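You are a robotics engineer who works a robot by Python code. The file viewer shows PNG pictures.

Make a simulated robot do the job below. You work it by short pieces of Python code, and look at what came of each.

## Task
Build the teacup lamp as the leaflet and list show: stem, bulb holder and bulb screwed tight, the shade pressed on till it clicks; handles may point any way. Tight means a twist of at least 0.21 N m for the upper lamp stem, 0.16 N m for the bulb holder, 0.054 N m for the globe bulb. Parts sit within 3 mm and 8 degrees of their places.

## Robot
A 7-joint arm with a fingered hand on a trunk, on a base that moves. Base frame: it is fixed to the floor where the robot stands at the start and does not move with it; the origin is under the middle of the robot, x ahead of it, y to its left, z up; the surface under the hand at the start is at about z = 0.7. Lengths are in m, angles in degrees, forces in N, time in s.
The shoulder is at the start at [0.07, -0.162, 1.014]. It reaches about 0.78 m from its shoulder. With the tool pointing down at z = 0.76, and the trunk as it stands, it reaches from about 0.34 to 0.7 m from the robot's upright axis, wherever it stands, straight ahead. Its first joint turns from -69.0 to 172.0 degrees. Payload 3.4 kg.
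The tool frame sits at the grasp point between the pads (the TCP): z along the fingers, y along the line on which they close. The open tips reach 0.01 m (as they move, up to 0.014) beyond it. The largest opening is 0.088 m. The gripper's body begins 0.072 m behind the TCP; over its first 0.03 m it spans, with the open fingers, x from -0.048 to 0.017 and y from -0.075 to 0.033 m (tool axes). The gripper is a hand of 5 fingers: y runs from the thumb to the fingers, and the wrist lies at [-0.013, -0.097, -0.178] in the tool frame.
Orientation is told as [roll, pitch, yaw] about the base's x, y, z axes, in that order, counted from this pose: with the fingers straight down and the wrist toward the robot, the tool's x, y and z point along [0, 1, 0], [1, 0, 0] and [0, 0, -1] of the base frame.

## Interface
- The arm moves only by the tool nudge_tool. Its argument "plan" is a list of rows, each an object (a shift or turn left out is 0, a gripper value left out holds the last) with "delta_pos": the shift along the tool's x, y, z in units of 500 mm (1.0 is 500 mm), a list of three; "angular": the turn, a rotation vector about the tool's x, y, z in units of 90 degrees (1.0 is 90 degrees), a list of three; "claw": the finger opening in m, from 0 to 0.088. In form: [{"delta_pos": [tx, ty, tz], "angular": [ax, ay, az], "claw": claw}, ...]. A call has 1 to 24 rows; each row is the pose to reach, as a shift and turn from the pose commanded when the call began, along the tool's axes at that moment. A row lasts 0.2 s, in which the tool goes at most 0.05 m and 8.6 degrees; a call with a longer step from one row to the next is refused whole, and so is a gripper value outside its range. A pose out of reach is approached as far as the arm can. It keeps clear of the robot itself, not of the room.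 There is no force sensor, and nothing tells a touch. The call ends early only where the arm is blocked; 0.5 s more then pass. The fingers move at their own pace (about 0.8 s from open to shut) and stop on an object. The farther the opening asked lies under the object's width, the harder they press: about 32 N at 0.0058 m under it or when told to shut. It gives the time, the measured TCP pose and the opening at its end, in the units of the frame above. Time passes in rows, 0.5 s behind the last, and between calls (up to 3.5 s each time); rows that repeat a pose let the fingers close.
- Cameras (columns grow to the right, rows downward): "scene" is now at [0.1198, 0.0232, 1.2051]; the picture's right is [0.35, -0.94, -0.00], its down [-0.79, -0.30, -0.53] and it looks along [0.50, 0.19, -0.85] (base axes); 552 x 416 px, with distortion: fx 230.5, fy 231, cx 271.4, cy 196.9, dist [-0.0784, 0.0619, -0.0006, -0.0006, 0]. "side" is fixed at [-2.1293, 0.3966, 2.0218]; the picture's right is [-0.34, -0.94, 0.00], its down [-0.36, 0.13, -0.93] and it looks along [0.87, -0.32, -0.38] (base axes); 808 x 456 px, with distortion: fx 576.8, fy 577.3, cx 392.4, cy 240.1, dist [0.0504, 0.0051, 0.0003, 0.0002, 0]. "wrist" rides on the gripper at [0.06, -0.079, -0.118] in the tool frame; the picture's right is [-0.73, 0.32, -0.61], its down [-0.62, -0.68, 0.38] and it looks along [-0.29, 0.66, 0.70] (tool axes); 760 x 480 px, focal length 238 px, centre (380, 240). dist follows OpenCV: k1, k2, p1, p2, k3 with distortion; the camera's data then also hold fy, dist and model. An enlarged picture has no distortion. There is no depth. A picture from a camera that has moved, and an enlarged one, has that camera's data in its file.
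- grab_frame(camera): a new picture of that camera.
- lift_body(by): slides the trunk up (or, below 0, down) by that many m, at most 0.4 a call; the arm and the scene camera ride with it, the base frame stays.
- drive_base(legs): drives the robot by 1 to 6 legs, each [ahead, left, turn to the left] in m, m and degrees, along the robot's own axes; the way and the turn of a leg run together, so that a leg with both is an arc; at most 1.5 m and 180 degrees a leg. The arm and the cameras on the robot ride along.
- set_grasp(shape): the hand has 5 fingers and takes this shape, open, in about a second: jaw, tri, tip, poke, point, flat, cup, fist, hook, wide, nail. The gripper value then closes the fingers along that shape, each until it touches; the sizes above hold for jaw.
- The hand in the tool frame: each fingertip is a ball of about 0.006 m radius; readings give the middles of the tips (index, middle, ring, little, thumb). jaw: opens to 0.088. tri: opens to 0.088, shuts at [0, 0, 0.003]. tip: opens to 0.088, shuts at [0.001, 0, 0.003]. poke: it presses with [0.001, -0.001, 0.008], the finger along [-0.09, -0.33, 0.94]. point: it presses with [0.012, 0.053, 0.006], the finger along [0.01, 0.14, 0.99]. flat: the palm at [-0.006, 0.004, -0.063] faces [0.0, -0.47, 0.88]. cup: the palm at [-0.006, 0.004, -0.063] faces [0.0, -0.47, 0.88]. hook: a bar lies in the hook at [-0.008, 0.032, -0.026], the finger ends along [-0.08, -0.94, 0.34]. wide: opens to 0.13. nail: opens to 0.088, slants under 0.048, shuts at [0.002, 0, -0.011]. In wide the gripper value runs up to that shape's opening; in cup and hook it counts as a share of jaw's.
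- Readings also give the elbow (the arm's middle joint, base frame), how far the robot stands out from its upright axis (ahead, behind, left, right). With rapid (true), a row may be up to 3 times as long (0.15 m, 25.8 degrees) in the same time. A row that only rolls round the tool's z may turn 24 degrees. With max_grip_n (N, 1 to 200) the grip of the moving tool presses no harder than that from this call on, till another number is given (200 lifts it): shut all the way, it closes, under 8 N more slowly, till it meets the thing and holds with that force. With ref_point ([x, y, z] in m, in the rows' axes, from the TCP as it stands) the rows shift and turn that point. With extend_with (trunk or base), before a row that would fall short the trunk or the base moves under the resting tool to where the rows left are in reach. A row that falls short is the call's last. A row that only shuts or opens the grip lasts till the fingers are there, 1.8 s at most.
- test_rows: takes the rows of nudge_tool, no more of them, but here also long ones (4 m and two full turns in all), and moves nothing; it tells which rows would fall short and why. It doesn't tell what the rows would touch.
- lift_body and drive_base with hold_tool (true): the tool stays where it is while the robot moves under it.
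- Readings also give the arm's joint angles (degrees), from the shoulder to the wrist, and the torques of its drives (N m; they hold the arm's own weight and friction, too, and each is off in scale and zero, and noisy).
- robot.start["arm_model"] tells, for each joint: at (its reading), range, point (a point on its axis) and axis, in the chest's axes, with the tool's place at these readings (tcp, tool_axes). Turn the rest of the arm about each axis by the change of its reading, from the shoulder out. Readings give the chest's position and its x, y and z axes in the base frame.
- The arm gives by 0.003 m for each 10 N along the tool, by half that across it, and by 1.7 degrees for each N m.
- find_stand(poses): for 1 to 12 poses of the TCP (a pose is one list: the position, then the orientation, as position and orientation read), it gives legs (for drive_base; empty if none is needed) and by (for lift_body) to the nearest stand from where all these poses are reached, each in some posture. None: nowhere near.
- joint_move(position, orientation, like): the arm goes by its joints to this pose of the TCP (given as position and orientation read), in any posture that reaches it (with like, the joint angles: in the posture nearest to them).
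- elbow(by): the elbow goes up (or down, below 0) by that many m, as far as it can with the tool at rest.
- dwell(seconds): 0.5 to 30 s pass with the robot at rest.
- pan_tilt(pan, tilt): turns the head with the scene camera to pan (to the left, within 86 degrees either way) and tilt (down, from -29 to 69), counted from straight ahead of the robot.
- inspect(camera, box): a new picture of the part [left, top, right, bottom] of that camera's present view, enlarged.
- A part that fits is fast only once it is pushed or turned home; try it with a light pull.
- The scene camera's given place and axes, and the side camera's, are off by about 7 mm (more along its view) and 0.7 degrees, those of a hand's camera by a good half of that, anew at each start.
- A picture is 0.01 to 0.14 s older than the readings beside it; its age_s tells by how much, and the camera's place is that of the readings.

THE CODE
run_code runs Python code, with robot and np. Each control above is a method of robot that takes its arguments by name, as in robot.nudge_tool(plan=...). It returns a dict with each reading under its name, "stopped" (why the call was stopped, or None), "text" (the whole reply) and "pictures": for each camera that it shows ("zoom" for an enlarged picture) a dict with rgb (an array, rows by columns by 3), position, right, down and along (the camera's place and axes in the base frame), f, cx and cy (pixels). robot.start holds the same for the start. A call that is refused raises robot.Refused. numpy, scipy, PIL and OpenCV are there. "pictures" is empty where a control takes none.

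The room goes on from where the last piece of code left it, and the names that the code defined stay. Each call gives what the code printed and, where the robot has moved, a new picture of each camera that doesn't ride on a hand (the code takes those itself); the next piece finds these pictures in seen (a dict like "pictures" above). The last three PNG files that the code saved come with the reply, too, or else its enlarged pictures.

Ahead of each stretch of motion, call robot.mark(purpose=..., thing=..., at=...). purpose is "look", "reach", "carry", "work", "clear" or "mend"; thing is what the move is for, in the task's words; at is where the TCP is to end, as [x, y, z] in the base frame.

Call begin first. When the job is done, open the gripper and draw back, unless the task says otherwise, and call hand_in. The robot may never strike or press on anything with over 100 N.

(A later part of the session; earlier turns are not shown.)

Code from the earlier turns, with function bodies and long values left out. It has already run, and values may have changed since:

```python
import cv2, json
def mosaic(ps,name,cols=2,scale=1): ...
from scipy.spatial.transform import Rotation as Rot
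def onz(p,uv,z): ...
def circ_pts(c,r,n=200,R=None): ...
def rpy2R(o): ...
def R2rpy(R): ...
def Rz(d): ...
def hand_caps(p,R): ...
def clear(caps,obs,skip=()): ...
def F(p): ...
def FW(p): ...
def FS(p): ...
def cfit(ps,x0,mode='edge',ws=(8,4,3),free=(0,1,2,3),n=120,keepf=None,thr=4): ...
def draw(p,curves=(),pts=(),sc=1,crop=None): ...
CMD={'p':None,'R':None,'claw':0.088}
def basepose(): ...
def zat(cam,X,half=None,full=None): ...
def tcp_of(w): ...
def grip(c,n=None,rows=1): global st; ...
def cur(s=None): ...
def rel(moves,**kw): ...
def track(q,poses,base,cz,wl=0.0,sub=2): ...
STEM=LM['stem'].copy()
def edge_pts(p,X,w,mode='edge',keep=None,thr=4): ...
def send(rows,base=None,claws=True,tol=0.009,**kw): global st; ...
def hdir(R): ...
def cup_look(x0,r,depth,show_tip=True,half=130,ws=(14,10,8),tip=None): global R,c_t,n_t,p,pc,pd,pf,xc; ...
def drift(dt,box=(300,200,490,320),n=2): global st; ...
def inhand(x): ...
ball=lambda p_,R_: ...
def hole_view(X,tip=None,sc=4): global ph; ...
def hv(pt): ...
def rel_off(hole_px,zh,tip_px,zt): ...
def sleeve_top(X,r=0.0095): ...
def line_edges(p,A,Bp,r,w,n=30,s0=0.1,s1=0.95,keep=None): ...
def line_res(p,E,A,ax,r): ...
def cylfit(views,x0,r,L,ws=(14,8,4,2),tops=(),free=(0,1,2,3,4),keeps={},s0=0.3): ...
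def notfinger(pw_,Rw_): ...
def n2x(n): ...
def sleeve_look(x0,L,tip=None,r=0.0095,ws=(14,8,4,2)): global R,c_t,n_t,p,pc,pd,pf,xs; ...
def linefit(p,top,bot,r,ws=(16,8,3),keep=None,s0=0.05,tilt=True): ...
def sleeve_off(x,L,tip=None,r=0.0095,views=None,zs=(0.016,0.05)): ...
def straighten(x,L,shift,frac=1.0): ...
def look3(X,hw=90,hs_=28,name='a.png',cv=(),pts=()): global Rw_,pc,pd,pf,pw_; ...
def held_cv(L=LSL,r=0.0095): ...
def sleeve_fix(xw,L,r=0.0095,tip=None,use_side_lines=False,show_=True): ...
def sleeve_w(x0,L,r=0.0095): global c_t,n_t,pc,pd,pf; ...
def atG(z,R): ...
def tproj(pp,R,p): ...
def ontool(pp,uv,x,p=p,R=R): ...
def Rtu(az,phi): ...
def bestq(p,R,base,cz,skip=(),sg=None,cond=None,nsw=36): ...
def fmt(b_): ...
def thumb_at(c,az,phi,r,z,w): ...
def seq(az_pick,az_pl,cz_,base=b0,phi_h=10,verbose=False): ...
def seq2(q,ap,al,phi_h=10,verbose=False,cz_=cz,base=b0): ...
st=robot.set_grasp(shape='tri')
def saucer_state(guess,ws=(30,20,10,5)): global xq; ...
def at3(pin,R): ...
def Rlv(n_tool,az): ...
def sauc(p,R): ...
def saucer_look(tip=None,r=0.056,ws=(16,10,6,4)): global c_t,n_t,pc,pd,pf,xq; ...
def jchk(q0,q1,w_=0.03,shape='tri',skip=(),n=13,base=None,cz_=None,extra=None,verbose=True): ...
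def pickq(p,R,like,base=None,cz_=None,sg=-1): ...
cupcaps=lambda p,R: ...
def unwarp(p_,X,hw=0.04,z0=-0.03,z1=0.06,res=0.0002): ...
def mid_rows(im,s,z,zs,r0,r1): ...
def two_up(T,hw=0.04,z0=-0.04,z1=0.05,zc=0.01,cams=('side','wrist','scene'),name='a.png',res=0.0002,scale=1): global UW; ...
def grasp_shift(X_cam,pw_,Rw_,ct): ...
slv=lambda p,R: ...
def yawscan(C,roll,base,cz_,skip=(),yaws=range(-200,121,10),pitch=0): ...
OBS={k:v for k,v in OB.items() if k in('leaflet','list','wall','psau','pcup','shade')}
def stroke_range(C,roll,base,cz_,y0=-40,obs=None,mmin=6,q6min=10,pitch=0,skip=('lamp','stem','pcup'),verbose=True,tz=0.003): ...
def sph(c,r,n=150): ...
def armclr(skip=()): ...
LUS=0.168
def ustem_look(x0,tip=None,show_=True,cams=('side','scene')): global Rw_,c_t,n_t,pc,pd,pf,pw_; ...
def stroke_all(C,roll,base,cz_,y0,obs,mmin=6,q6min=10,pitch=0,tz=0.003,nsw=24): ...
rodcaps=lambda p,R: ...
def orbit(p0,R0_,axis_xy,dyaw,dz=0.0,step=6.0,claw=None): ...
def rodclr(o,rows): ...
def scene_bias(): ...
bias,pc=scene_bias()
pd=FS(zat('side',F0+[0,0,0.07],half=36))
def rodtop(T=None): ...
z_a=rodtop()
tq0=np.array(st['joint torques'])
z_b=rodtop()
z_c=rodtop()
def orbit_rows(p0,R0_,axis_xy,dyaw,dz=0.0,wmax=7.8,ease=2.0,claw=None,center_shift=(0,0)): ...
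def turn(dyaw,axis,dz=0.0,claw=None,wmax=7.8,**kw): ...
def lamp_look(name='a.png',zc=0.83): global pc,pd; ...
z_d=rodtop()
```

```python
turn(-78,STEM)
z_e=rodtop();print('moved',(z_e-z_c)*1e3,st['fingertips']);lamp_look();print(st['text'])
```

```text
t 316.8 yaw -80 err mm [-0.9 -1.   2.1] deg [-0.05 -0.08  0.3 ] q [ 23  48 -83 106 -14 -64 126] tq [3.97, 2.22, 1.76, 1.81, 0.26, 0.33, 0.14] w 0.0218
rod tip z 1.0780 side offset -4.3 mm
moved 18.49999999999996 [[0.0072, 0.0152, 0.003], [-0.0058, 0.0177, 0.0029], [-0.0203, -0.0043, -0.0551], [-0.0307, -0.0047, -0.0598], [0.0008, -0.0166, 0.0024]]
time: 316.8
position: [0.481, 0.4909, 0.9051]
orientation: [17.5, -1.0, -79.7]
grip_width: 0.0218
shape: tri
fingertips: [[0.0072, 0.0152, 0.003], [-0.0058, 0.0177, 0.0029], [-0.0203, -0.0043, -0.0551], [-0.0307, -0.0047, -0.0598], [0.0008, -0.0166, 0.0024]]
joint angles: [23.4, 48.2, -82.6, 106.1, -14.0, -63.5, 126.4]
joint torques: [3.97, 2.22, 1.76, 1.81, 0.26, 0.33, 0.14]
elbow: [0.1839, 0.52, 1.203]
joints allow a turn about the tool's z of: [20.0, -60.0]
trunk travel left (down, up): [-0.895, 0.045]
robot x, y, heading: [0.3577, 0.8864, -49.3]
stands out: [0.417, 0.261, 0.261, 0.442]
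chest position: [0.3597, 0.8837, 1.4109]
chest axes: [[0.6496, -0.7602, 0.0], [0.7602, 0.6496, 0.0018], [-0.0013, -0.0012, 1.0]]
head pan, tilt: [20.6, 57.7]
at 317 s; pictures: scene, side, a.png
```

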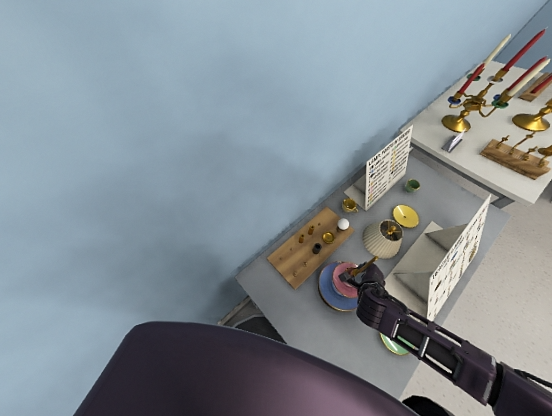

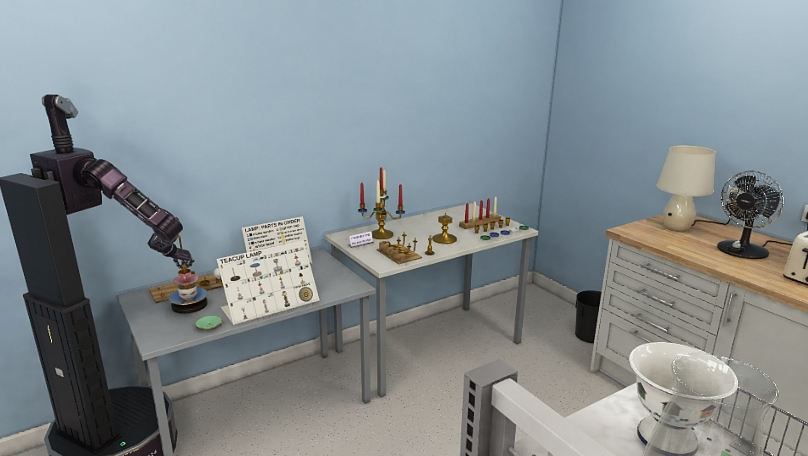

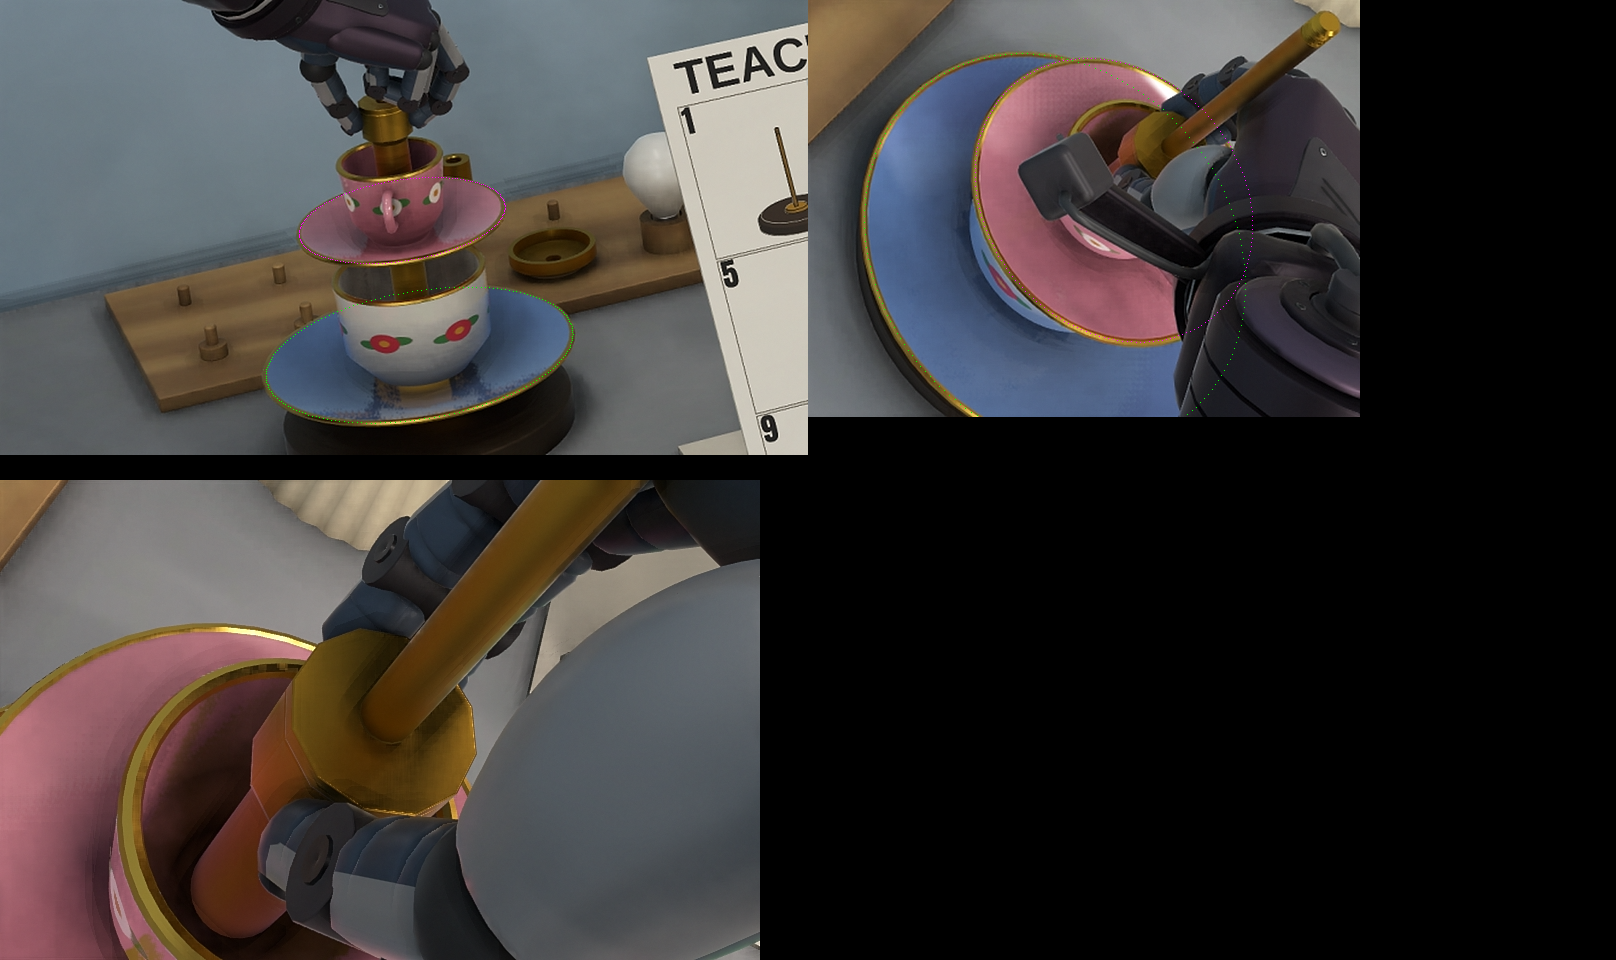

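```python
CREF=UW['side'][0].copy()
def coup_view(name='b.png'):
    p_=FS(zat('side',STEM+[0,0,0.015],half=22));im,s,z,l=unwarp(p_,STEM,0.025,-0.03,0.05,0.000125)
    ims=[]
    for i in(CREF,im):
        i=np.clip(255*(i[200:]/255.)**0.7,0,255).astype('u1')
        for zz in np.arange(-0.02,0.021,0.005): i[np.argmin(np.abs(z[200:]-zz)),::8]=(0,255,0)
        ims.append(i)
    mosaic(ims,name,scale=2)
coup_view()
```

```text
at 317 s; pictures: b.png
```

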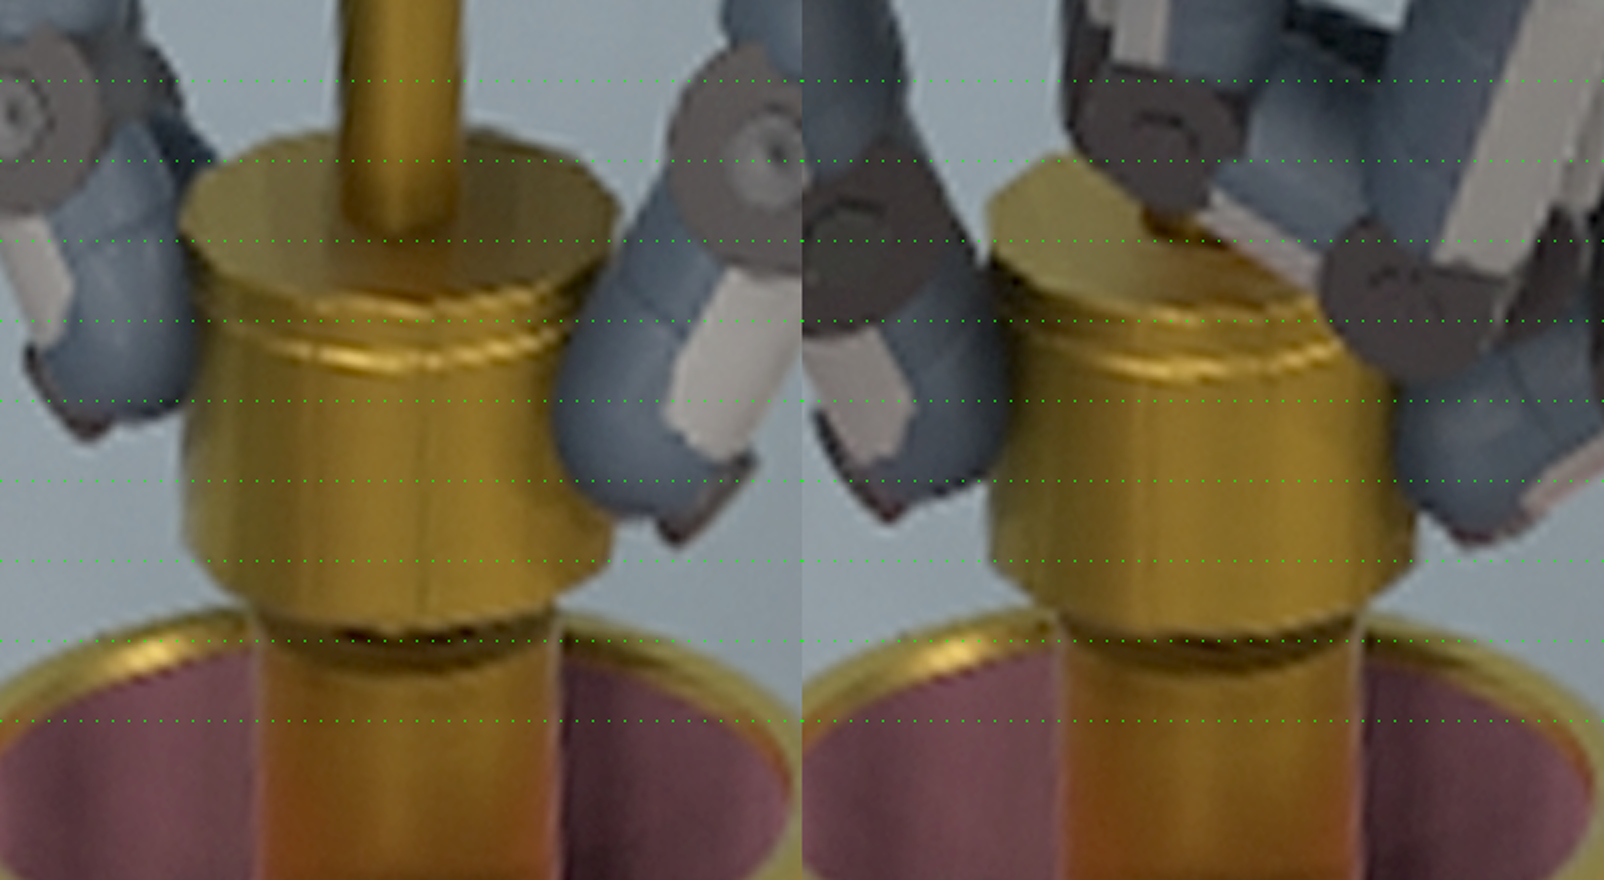

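```python
def screw_pose(C,roll,yaw,off=(0,0.001,0.003)):
    R_=rpy2R([roll,0,yaw]);return (np.array(C)-R_@np.array(off),R_)
def sweep_rows(C0,C1,roll0,roll1,y0,y1,wmax=8.4,ease=2.0,off=(0,0.001,0.003),pre=0):
    n=int(np.ceil(abs(y1-y0)/wmax+ease));Tm=n-ease;out=[]
    for t in range(1,n+1):
        s=np.clip((t-np.linspace(0,ease,21))/Tm,0,1).mean();k=min(1,s*3)
        out.append(screw_pose(np.array(C0)*(1-s)+np.array(C1)*s,roll0*(1-k)+roll1*k,y0+(y1-y0)*s,off))
    return out
def simrows(rows,q=None,obs=None,verbose=True):
    o=track(st['joint angles'] if q is None else q,[(r[0],r[1]) for r in rows],*basepose());obs=obs or OBS
    Q=np.array([x[0] for x in o]);res=dict(q=Q[-1],m=min(x[3] for x in o),e=max(x[5] for x in o),dq=np.abs(np.diff(Q,axis=0)).max(),arm=min(clear([(x[4],x[1],0.055),(x[1],x[2],0.048)],obs) for x in o)[:2],hand=min(clear(hand_caps(r[0],r[1]),obs) for r in rows)[:2])
    if verbose: print(Q[-1].round().astype(int),'m %.0f e %.4f dq %.0f'%(res['m'],res['e'],res['dq']),'arm %.3f %s'%res['arm'],'hand %.3f %s'%res['hand'],len(rows))
    return res
Cn=CMD['p']+CMD['R']@[0,0.001,0.003];print(Cn,R2rpy(CMD['R']))
CS=np.array([STEM[0]+0.0002,STEM[1]+0.0004,0.9005])
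q=None
for k in range(2):
    r=simrows(sweep_rows(CS,CS,22,22,-80 if k==0 else -96,84),q);q=r['q'];r=simrows(sweep_rows(CS,CS,22,22,84,-96),q);q=r['q']
```

```text
[0.4835 0.4915 0.8998] [ 17.4566  -1.0312 -80.    ]
[  61   16 -126   37  -43   77   61] m 4 e 0.0001 dq 8 arm 0.043 rod hand 0.013 rod 22
[ 17  44 -74 105 -15 -72 136] m 4 e 0.0001 dq 8 arm 0.044 rod hand 0.013 rod 24
[  62   15 -129   37  -41   77   61] m 4 e 0.0001 dq 8 arm 0.044 rod hand 0.013 rod 24
[ 13  43 -69 105 -16 -71 133] m 5 e 0.0001 dq 8 arm 0.045 rod hand 0.013 rod 24
at 317 s; pictures: none, as the robot has not moved
```

```python
def run_rows(rows,claws,**kw):
    """rows: (p,R); claws: one value a row"""
    b=(CMD['p'],CMD['R']);R3=[(r[0],r[1],c) for r,c in zip(rows,claws)]
    r=simrows(rows,verbose=False,obs=run_rows.obs)
    if r['e']>1e-3 or r['m']<2 or r['arm'][0]<0.015: raise Exception('not run %s'%r)
    send(R3,b,claws=True,**kw);p,R=cur()
    print('t',st['time'],'yaw %.0f'%R2rpy(R)[2],'err',((p-CMD['p'])*1e3).round(1),np.degrees(Rot.from_matrix(R@CMD['R'].T).as_rotvec()).round(2),'q',np.round(st['joint angles']).astype(int),'tq',st['joint torques'][4:],'w',st['grip_width'])
run_rows.obs=None
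def back_stroke(C,roll,y1,w_open,w_shut,N,off=(0,0.001,0.003),dz=0.0):
    r0=R2rpy(CMD['R']);C0=CMD['p']+CMD['R']@np.array(off);y0=back_stroke.y
    rows=[(CMD['p'].copy(),CMD['R'].copy())]+sweep_rows(C0,C,r0[0],roll,y0,y1,off=off,wmax=8.4,ease=1.6)
    claws=[w_open]*(len(rows)-1)+[w_open]
    run_rows(rows,claws,max_grip_n=N);back_stroke.y=y1
    grip(w_shut,N)
def fwd_stroke(C,roll,y1,dz,off=(0,0.001,0.003),wmax=8.4):
    rows=sweep_rows(C,np.array(C)+[0,0,dz],roll,roll,back_stroke.y,y1,off=off,wmax=wmax)
    run_rows(rows,[CMD['claw']]*len(rows));back_stroke.y=y1
back_stroke.y=-80
back_stroke(CS,22,78,0.038,0.019,10)
rodtop.z=1.059;zs=[rodtop()]
lamp_look()
```

```text
t 322.3 yaw 78 err [ 0.1 -0.8 -0.4] [-0.13  0.02  0.  ] q [  62   19 -125   42  -42   74   66] tq [0.46, 0.53, 0.18] w 0.0394
grip w 0.0243 tips [[0.0062, 0.0171, 0.003], [-0.0061, 0.0171, 0.0025], [-0.0211, -0.006, -0.0512], [-0.0303, -0.0059, -0.0556], [-0.0003, -0.0164, 0.0026]] stopped None
rod tip z 1.0591 side offset 0.1 mm
at 324 s; pictures: scene, side, a.png
```

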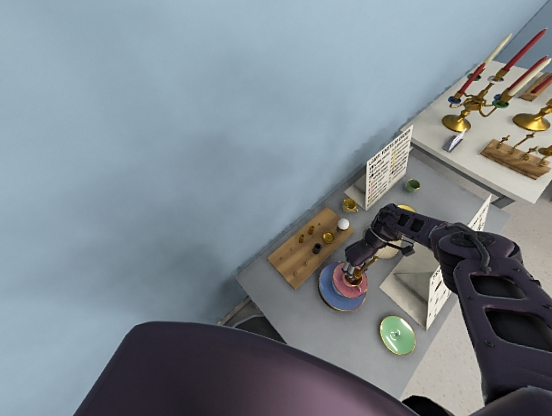

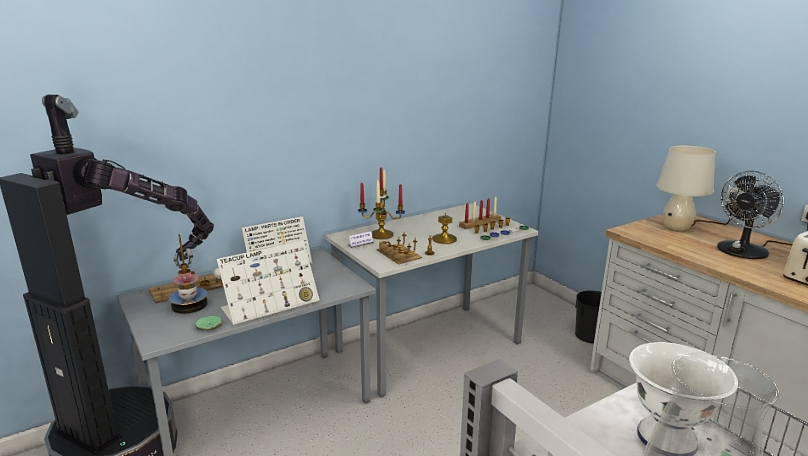

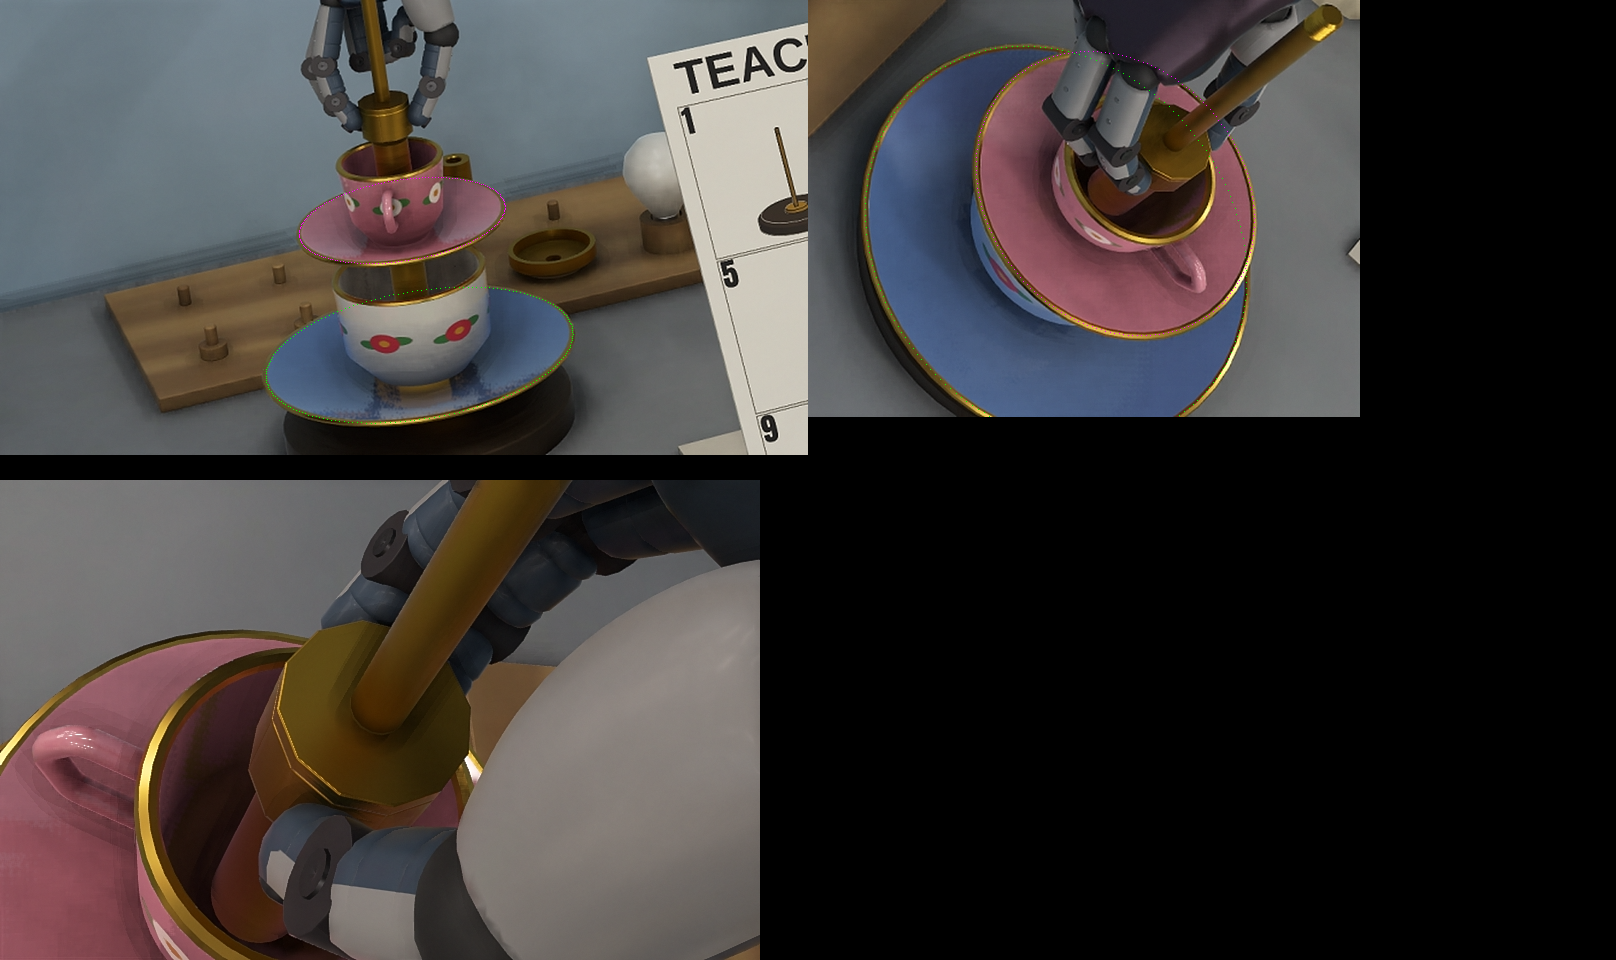

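```python
def facet(C=None,r=0.0135):
    """heading of a corner of the coupling's top face, modulo 30 degrees, from the hand camera"""
    zt=rodtop.z-LUS+0.0205;X=np.array([STEM[0],STEM[1],zt]);zw=zat('wrist',X,half=66);p_=FW(zw);nf=notfinger(*tcp_of(zw))
    x=cfit([p_],list(X)+[0.0132],'edge',(16,10),free=(0,1),keepf=lambda p_,Xs,x:nf(p_,Xs),n=240)
    Xs=circ_pts(x[:3],0.0132,360);E=edge_pts(p_,Xs,7,'edge',nf(p_,Xs));P=np.array([onz(p_,e,zt) for e in E])-x[:3]
    a=np.arctan2(P[:,1],P[:,0]);rr=np.hypot(P[:,0],P[:,1])
    A=np.c_[np.ones_like(a),np.cos(a),np.sin(a),np.cos(2*a),np.sin(2*a),np.cos(12*a),np.sin(12*a)];w=np.ones(len(a))
    for _ in range(6): c=np.linalg.lstsq(A*w[:,None],rr*w,rcond=None)[0];w=1/np.sqrt(1+((A@c-rr)/1e-4)**2)
    ph_=np.degrees(np.arctan2(c[6],c[5]))/12%30;yaw=R2rpy(tcp_of(zw)[1])[2]
    print('facet world %.1f in hand %.1f amp %.2f mm'%(ph_,(ph_-yaw)%30,np.hypot(c[5],c[6])*1e3));return ph_
facet()
for k in range(2):
    fwd_stroke(CS,22,-96,-0.0006);CS=CS-[0,0,0.0006];facet()
    back_stroke(CS,22,78,0.038,0.019,10);zs.append(rodtop());facet()
print(np.diff(zs)*1e3);lamp_look()
```

```text
facet world 16.8 in hand 28.9 amp 0.18 mm
t 328.8 yaw -96 err [-2.  -0.6  0.8] [ 0.2  -0.1  -0.15] q [ 16  44 -73 106 -16 -72 135] tq [-0.2, 0.23, 0.26] w 0.0228
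facet world 17.9 in hand 24.0 amp 0.06 mm
t 334.8 yaw 78 err [ 0.6 -0.7  0.9] [0.25 0.17 0.02] q [  62   18 -126   41  -40   74   65] tq [0.36, 0.4, 0.27] w 0.0373
grip w 0.022 tips [[0.0079, 0.0167, 0.003], [-0.008, 0.0169, 0.0029], [-0.0205, -0.0054, -0.0492], [-0.0291, -0.0077, -0.0538], [0.0, -0.0187, 0.0021]] stopped None
rod tip z 1.0585 side offset 0.1 mm
facet world 28.1 in hand 10.2 amp 0.17 mm
t 341.2 yaw -96 err [-2.8 -1.   0.7] [-0.2   0.22 -0.02] q [ 15  44 -72 106 -16 -72 134] tq [-0.74, 0.38, 0.26] w 0.0206
facet world 10.7 in hand 16.8 amp 0.18 mm
t 347.1 yaw 78 err [-0.5  0.3  1. ] [0.07 0.07 0.07] q [  63   19 -127   42  -40   74   65] tq [0.46, 0.5, 0.22] w 0.0387
grip w 0.0252 tips [[0.0078, 0.0175, 0.0039], [-0.0068, 0.017, 0.003], [-0.0207, -0.0059, -0.0501], [-0.03, -0.0055, -0.055], [-0.0006, -0.0181, 0.002]] stopped None
rod tip z 1.0579 side offset 0.1 mm
facet world 9.2 in hand 21.2 amp 0.20 mm
[-0.6 -0.6]
at 348 s; pictures: scene, side, a.png
```

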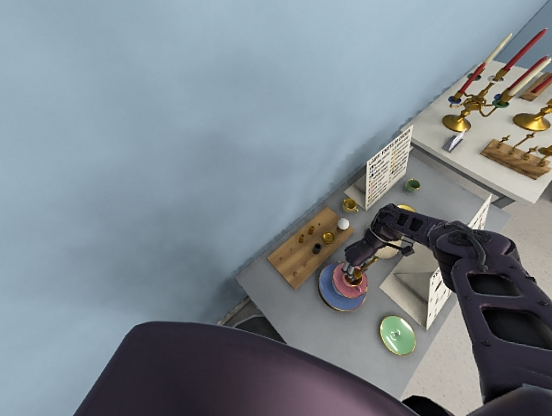

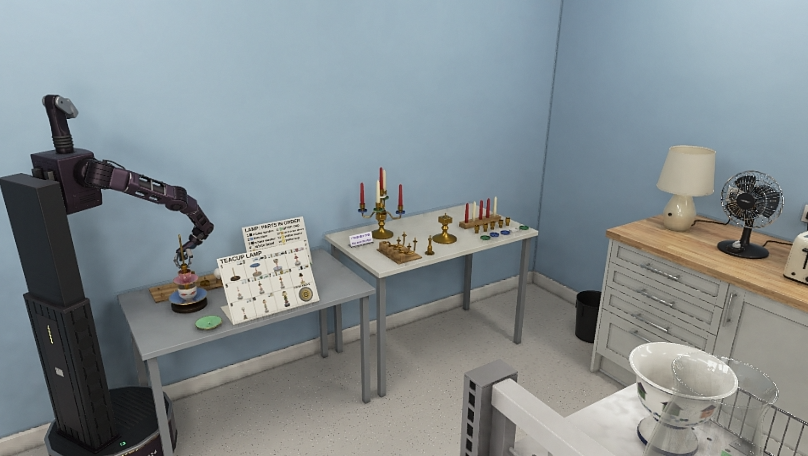

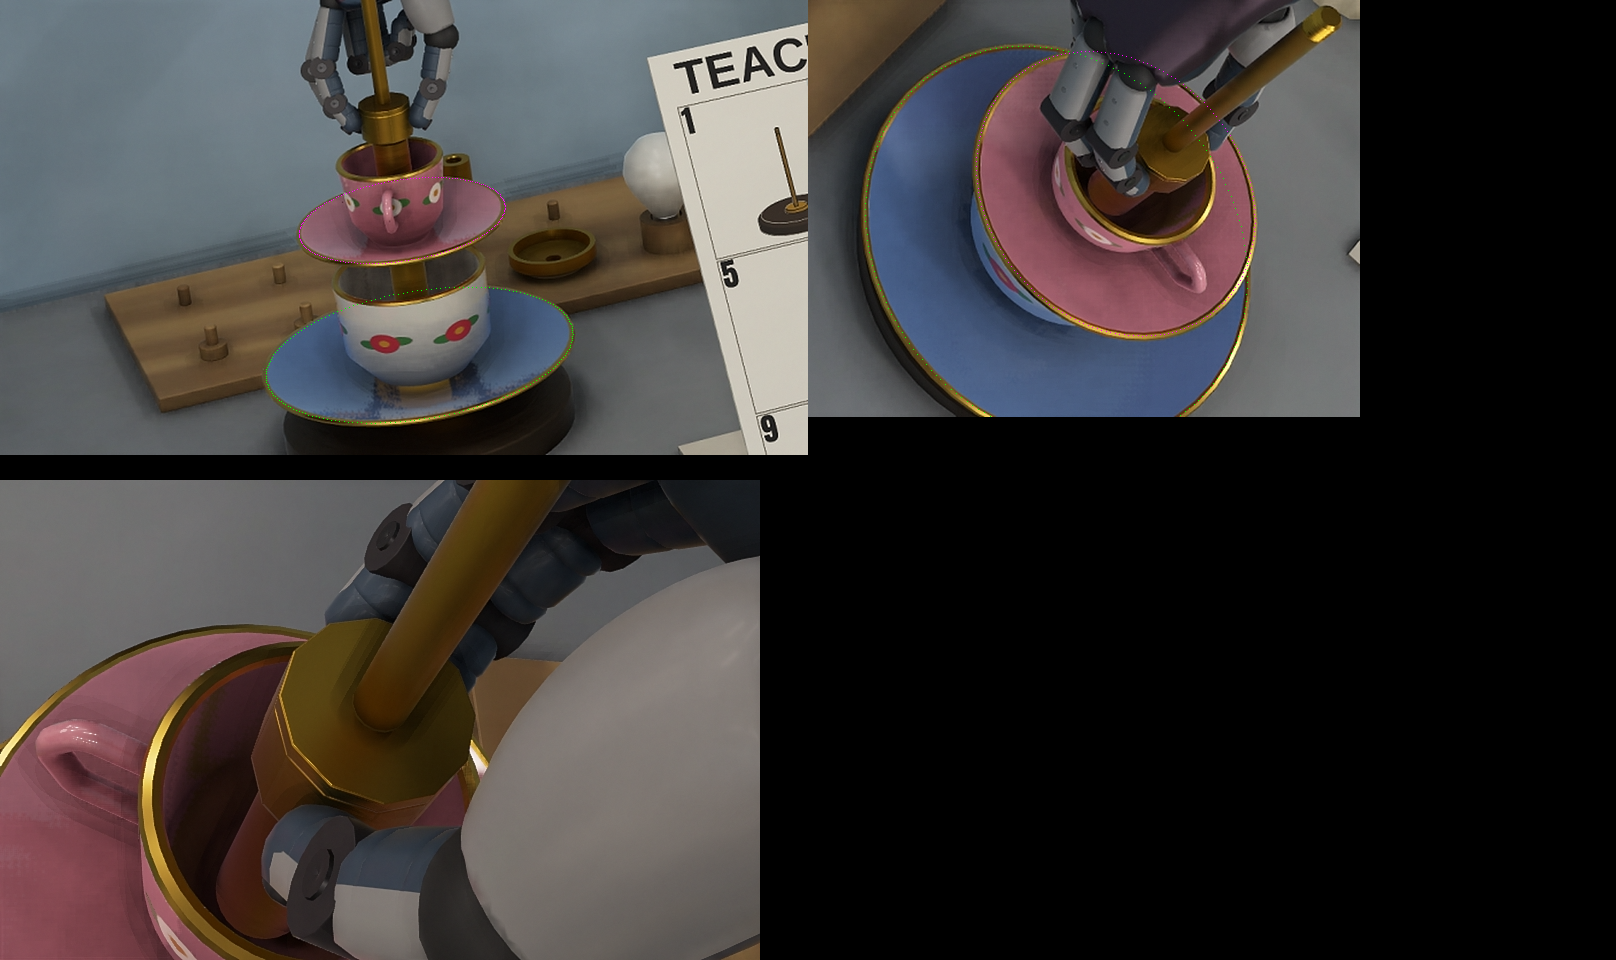

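```python
import inspect as _i
robot.mark(purpose="work",thing="upper lamp stem",at=[float(x) for x in CS])
for k in range(2):
    fwd_stroke(CS,22,-96,-0.0006); CS=CS-np.array([0,0,0.0006]); facet(); back_stroke(CS,22,78,0.038,0.019,10); zs.append(rodtop()); facet()
lamp_look()
```

```text
t 353.4 yaw -96 err [-1.6  0.5  0.5] [-0.06  0.27  0.05] q [ 13  43 -70 106 -17 -72 132] tq [-0.32, 0.2, 0.29] w 0.0231
facet world 22.8 in hand 28.7 amp 0.17 mm
t 359.5 yaw 78 err [-0.1  0.8  0.5] [0.05 0.01 0.03] q [  63   18 -129   42  -38   73   65] tq [0.41, 0.49, 0.27] w 0.038
grip w 0.0208 tips [[0.0079, 0.0155, 0.0038], [-0.0063, 0.016, 0.0029], [-0.0197, -0.006, -0.0515], [-0.03, -0.0064, -0.0558], [-0.0006, -0.0177, 0.0014]] stopped None
rod tip z 1.0573 side offset 0.1 mm
facet world 21.5 in hand 3.6 amp 0.15 mm
t 366.2 yaw -96 err [-2.9 -0.7  0.2] [0.24 0.05 0.11] q [ 13  43 -70 106 -16 -71 133] tq [-0.51, 0.42, 0.22] w 0.0206
facet world 5.2 in hand 11.1 amp 0.17 mm
t 372.1 yaw 78 err [-0.1  0.2 -0.7] [ 0.09 -0.24  0.09] q [  63   18 -129   41  -38   73   64] tq [0.48, 0.5, 0.24] w 0.0387
grip w 0.0238 tips [[0.0079, 0.0168, 0.0026], [-0.0069, 0.0179, 0.0023], [-0.0211, -0.0059, -0.0511], [-0.0305, -0.0069, -0.056], [-0.0001, -0.0175, 0.0021]] stopped None
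rod tip z 1.0567 side offset 0.1 mm
facet world 3.7 in hand 15.7 amp 0.17 mm
at 374 s; pictures: scene, side, a.png
```

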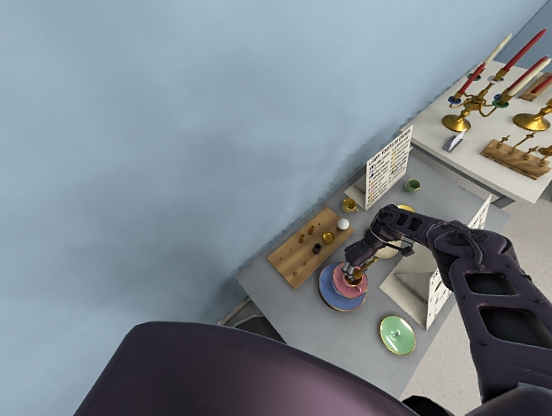

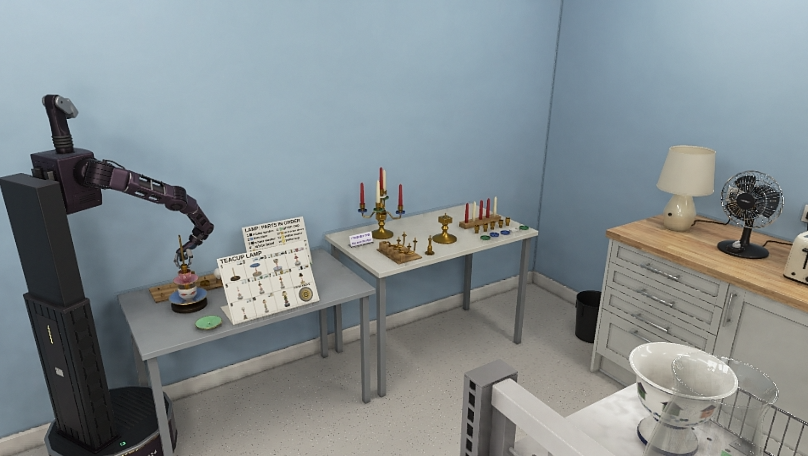

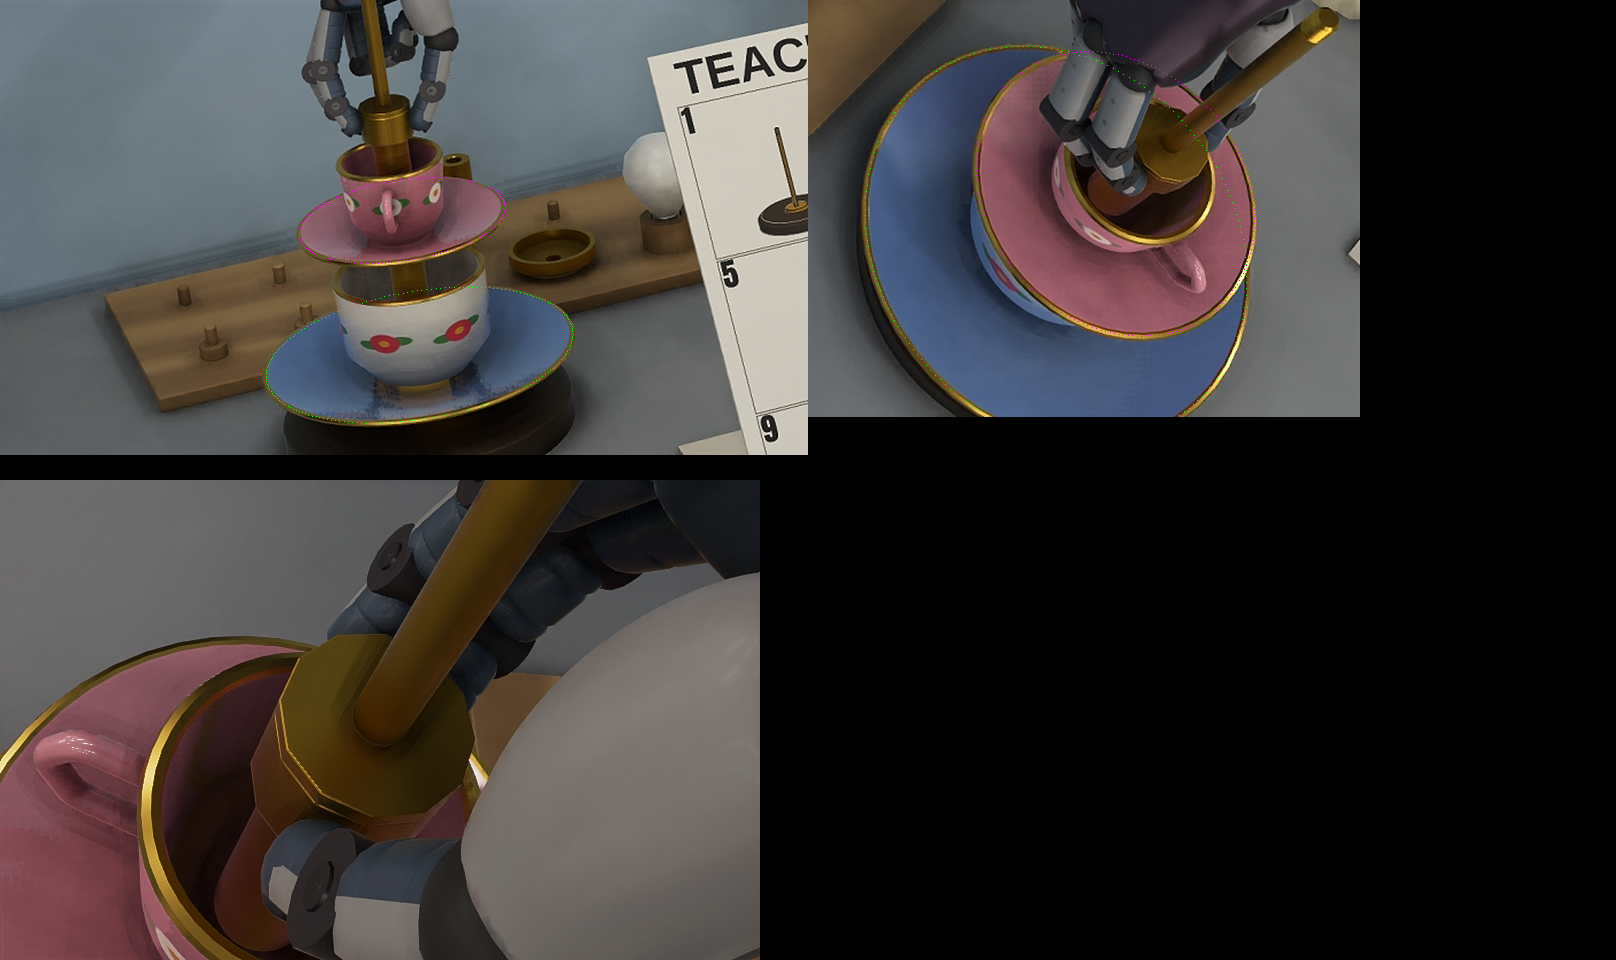

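```python
fwd_stroke(CS,22,-96,-0.0006); CS=CS-np.array([0,0,0.0006]); facet(); back_stroke(CS,22,78,0.038,0.019,10); zs.append(rodtop()); facet()
if zs[-2]-zs[-1]>0.0005:
    fwd_stroke(CS,22,-96,-0.0006); CS=CS-np.array([0,0,0.0006]); facet(); back_stroke(CS,22,78,0.038,0.019,10); zs.append(rodtop()); facet()
lamp_look(); coup_view()
```

```text
t 378.8 yaw -96 err [-3.1  0.   1.1] [-0.17 -0.11 -0.09] q [ 11  42 -67 106 -18 -71 131] tq [-0.69, 0.33, 0.21] w 0.0226
facet world 15.4 in hand 21.4 amp 0.14 mm
t 384.8 yaw 78 err [0.8 0.7 1. ] [-0.04  0.17 -0.21] q [  63   18 -128   41  -38   73   65] tq [0.47, 0.52, 0.15] w 0.0384
grip w 0.0241 tips [[0.0074, 0.0177, 0.0025], [-0.007, 0.0157, 0.0031], [-0.0207, -0.0066, -0.0511], [-0.0298, -0.0071, -0.0563], [-0.0005, -0.0172, 0.003]] stopped None
rod tip z 1.0562 side offset 0.0 mm
facet world 15.4 in hand 27.7 amp 0.17 mm
at 386 s; pictures: scene, side, a.png, b.png
```

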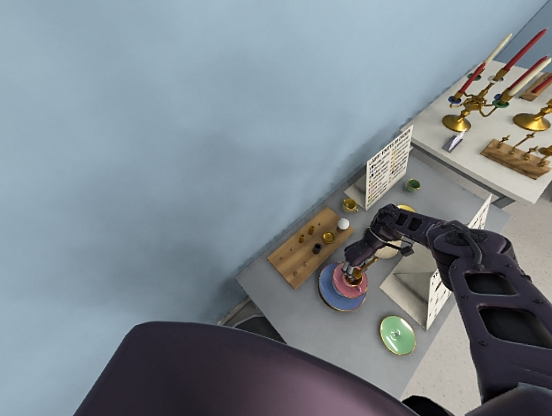

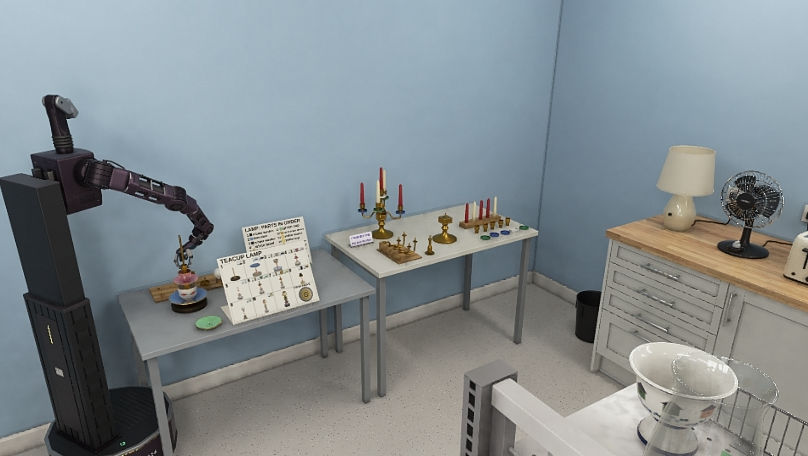

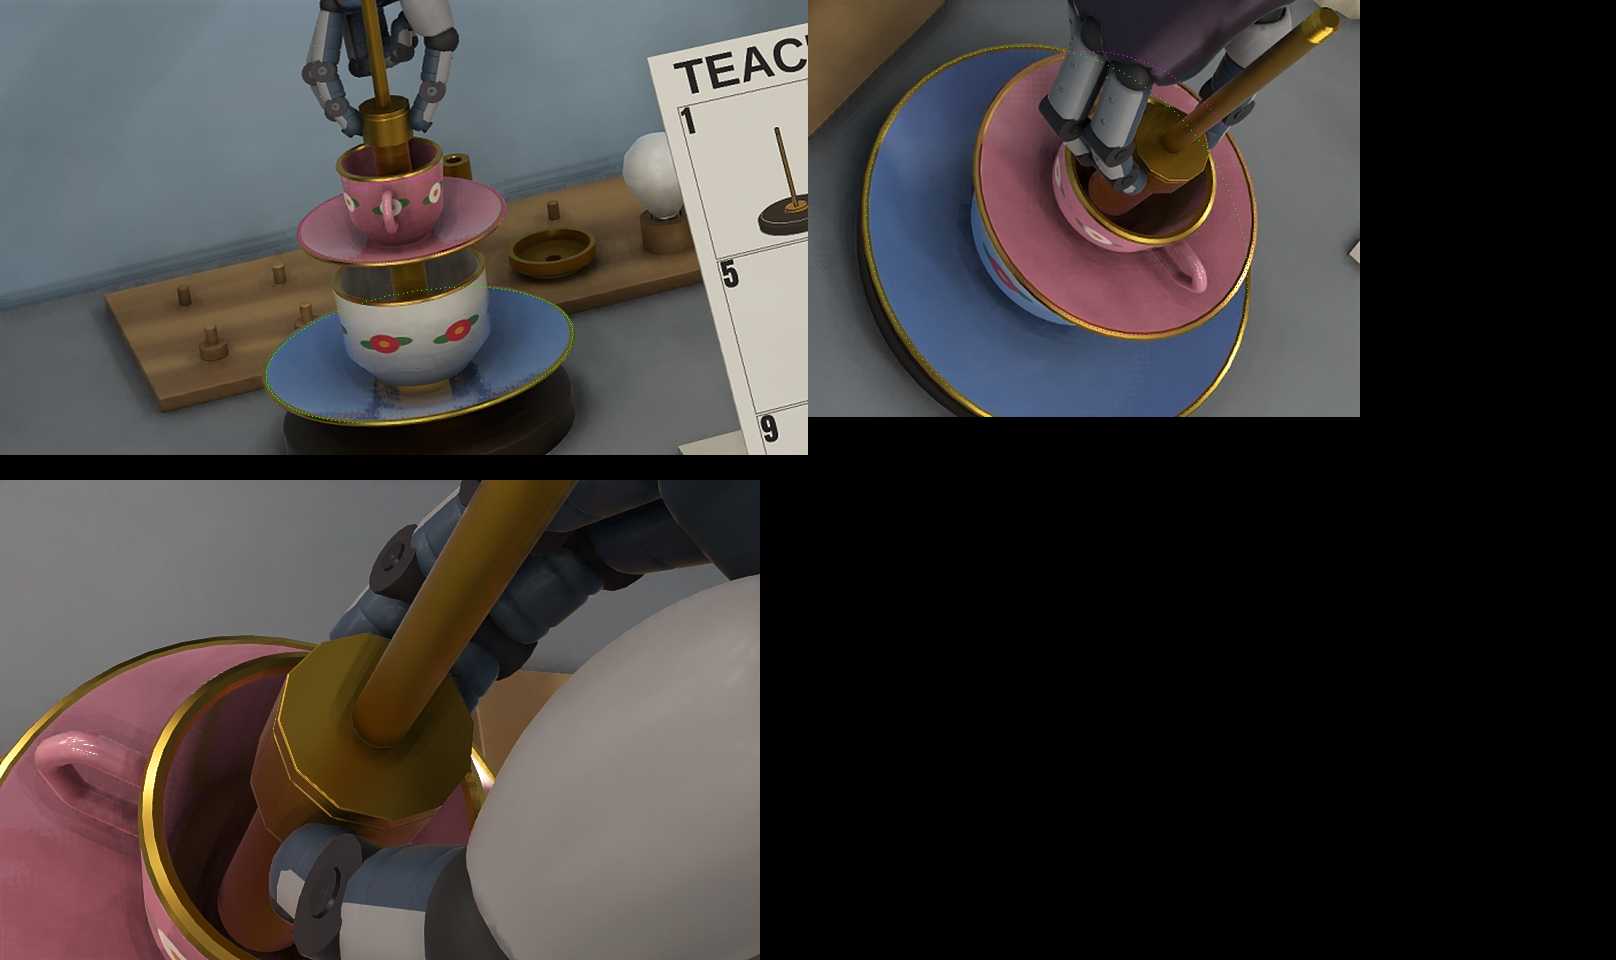

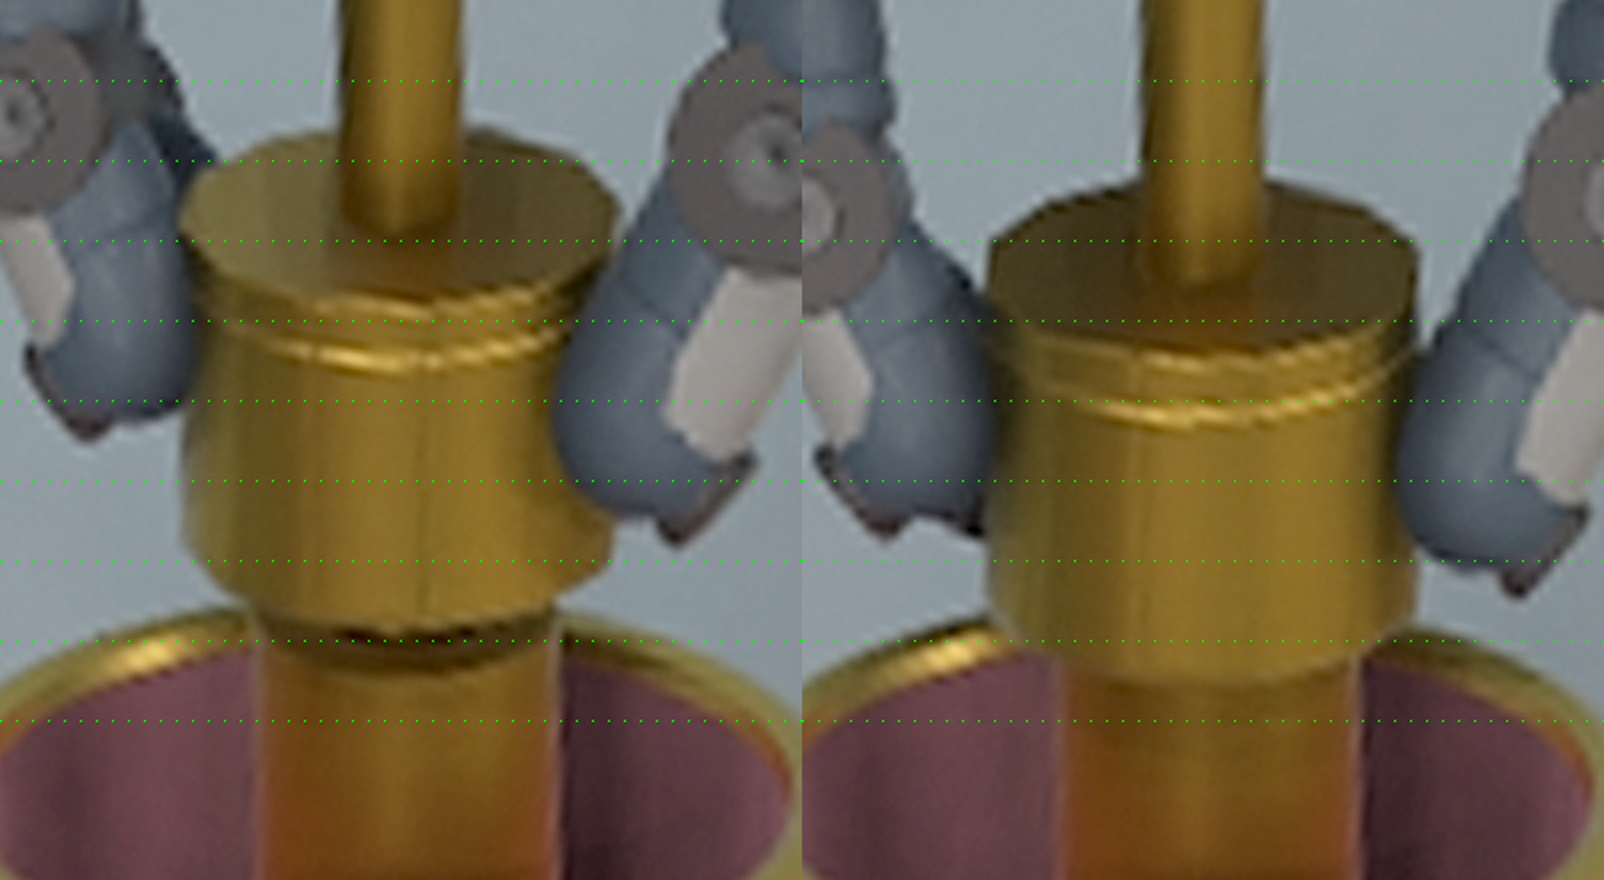

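```python
fwd_stroke(CS,22,-96,-0.0006); CS=CS-np.array([0,0,0.0006]); facet(); lamp_look('c.png'); back_stroke(CS,22,78,0.038,0.019,10); zs.append(rodtop()); facet()
lamp_look(); coup_view()
```

```text
t 391.3 yaw -96 err [-3.7  0.2  0.6] [0.21 0.17 0.02] q [ 12  43 -68 105 -17 -71 132] tq [-0.66, 0.39, 0.35] w 0.021
facet world 27.0 in hand 3.0 amp 0.16 mm
t 397.3 yaw 78 err [0.3 0.8 1. ] [ 0.29 -0.17 -0.06] q [  63   18 -130   41  -37   73   64] tq [0.25, 0.39, 0.26] w 0.0385
grip w 0.0231 tips [[0.0069, 0.0163, 0.0025], [-0.0079, 0.0154, 0.0035], [-0.0211, -0.0058, -0.0508], [-0.0299, -0.0066, -0.0562], [-0.0005, -0.0182, 0.0021]] stopped None
rod tip z 1.0556 side offset 0.0 mm
facet world 25.4 in hand 7.5 amp 0.15 mm
at 399 s; pictures: scene, side, c.png, a.png, b.png
```

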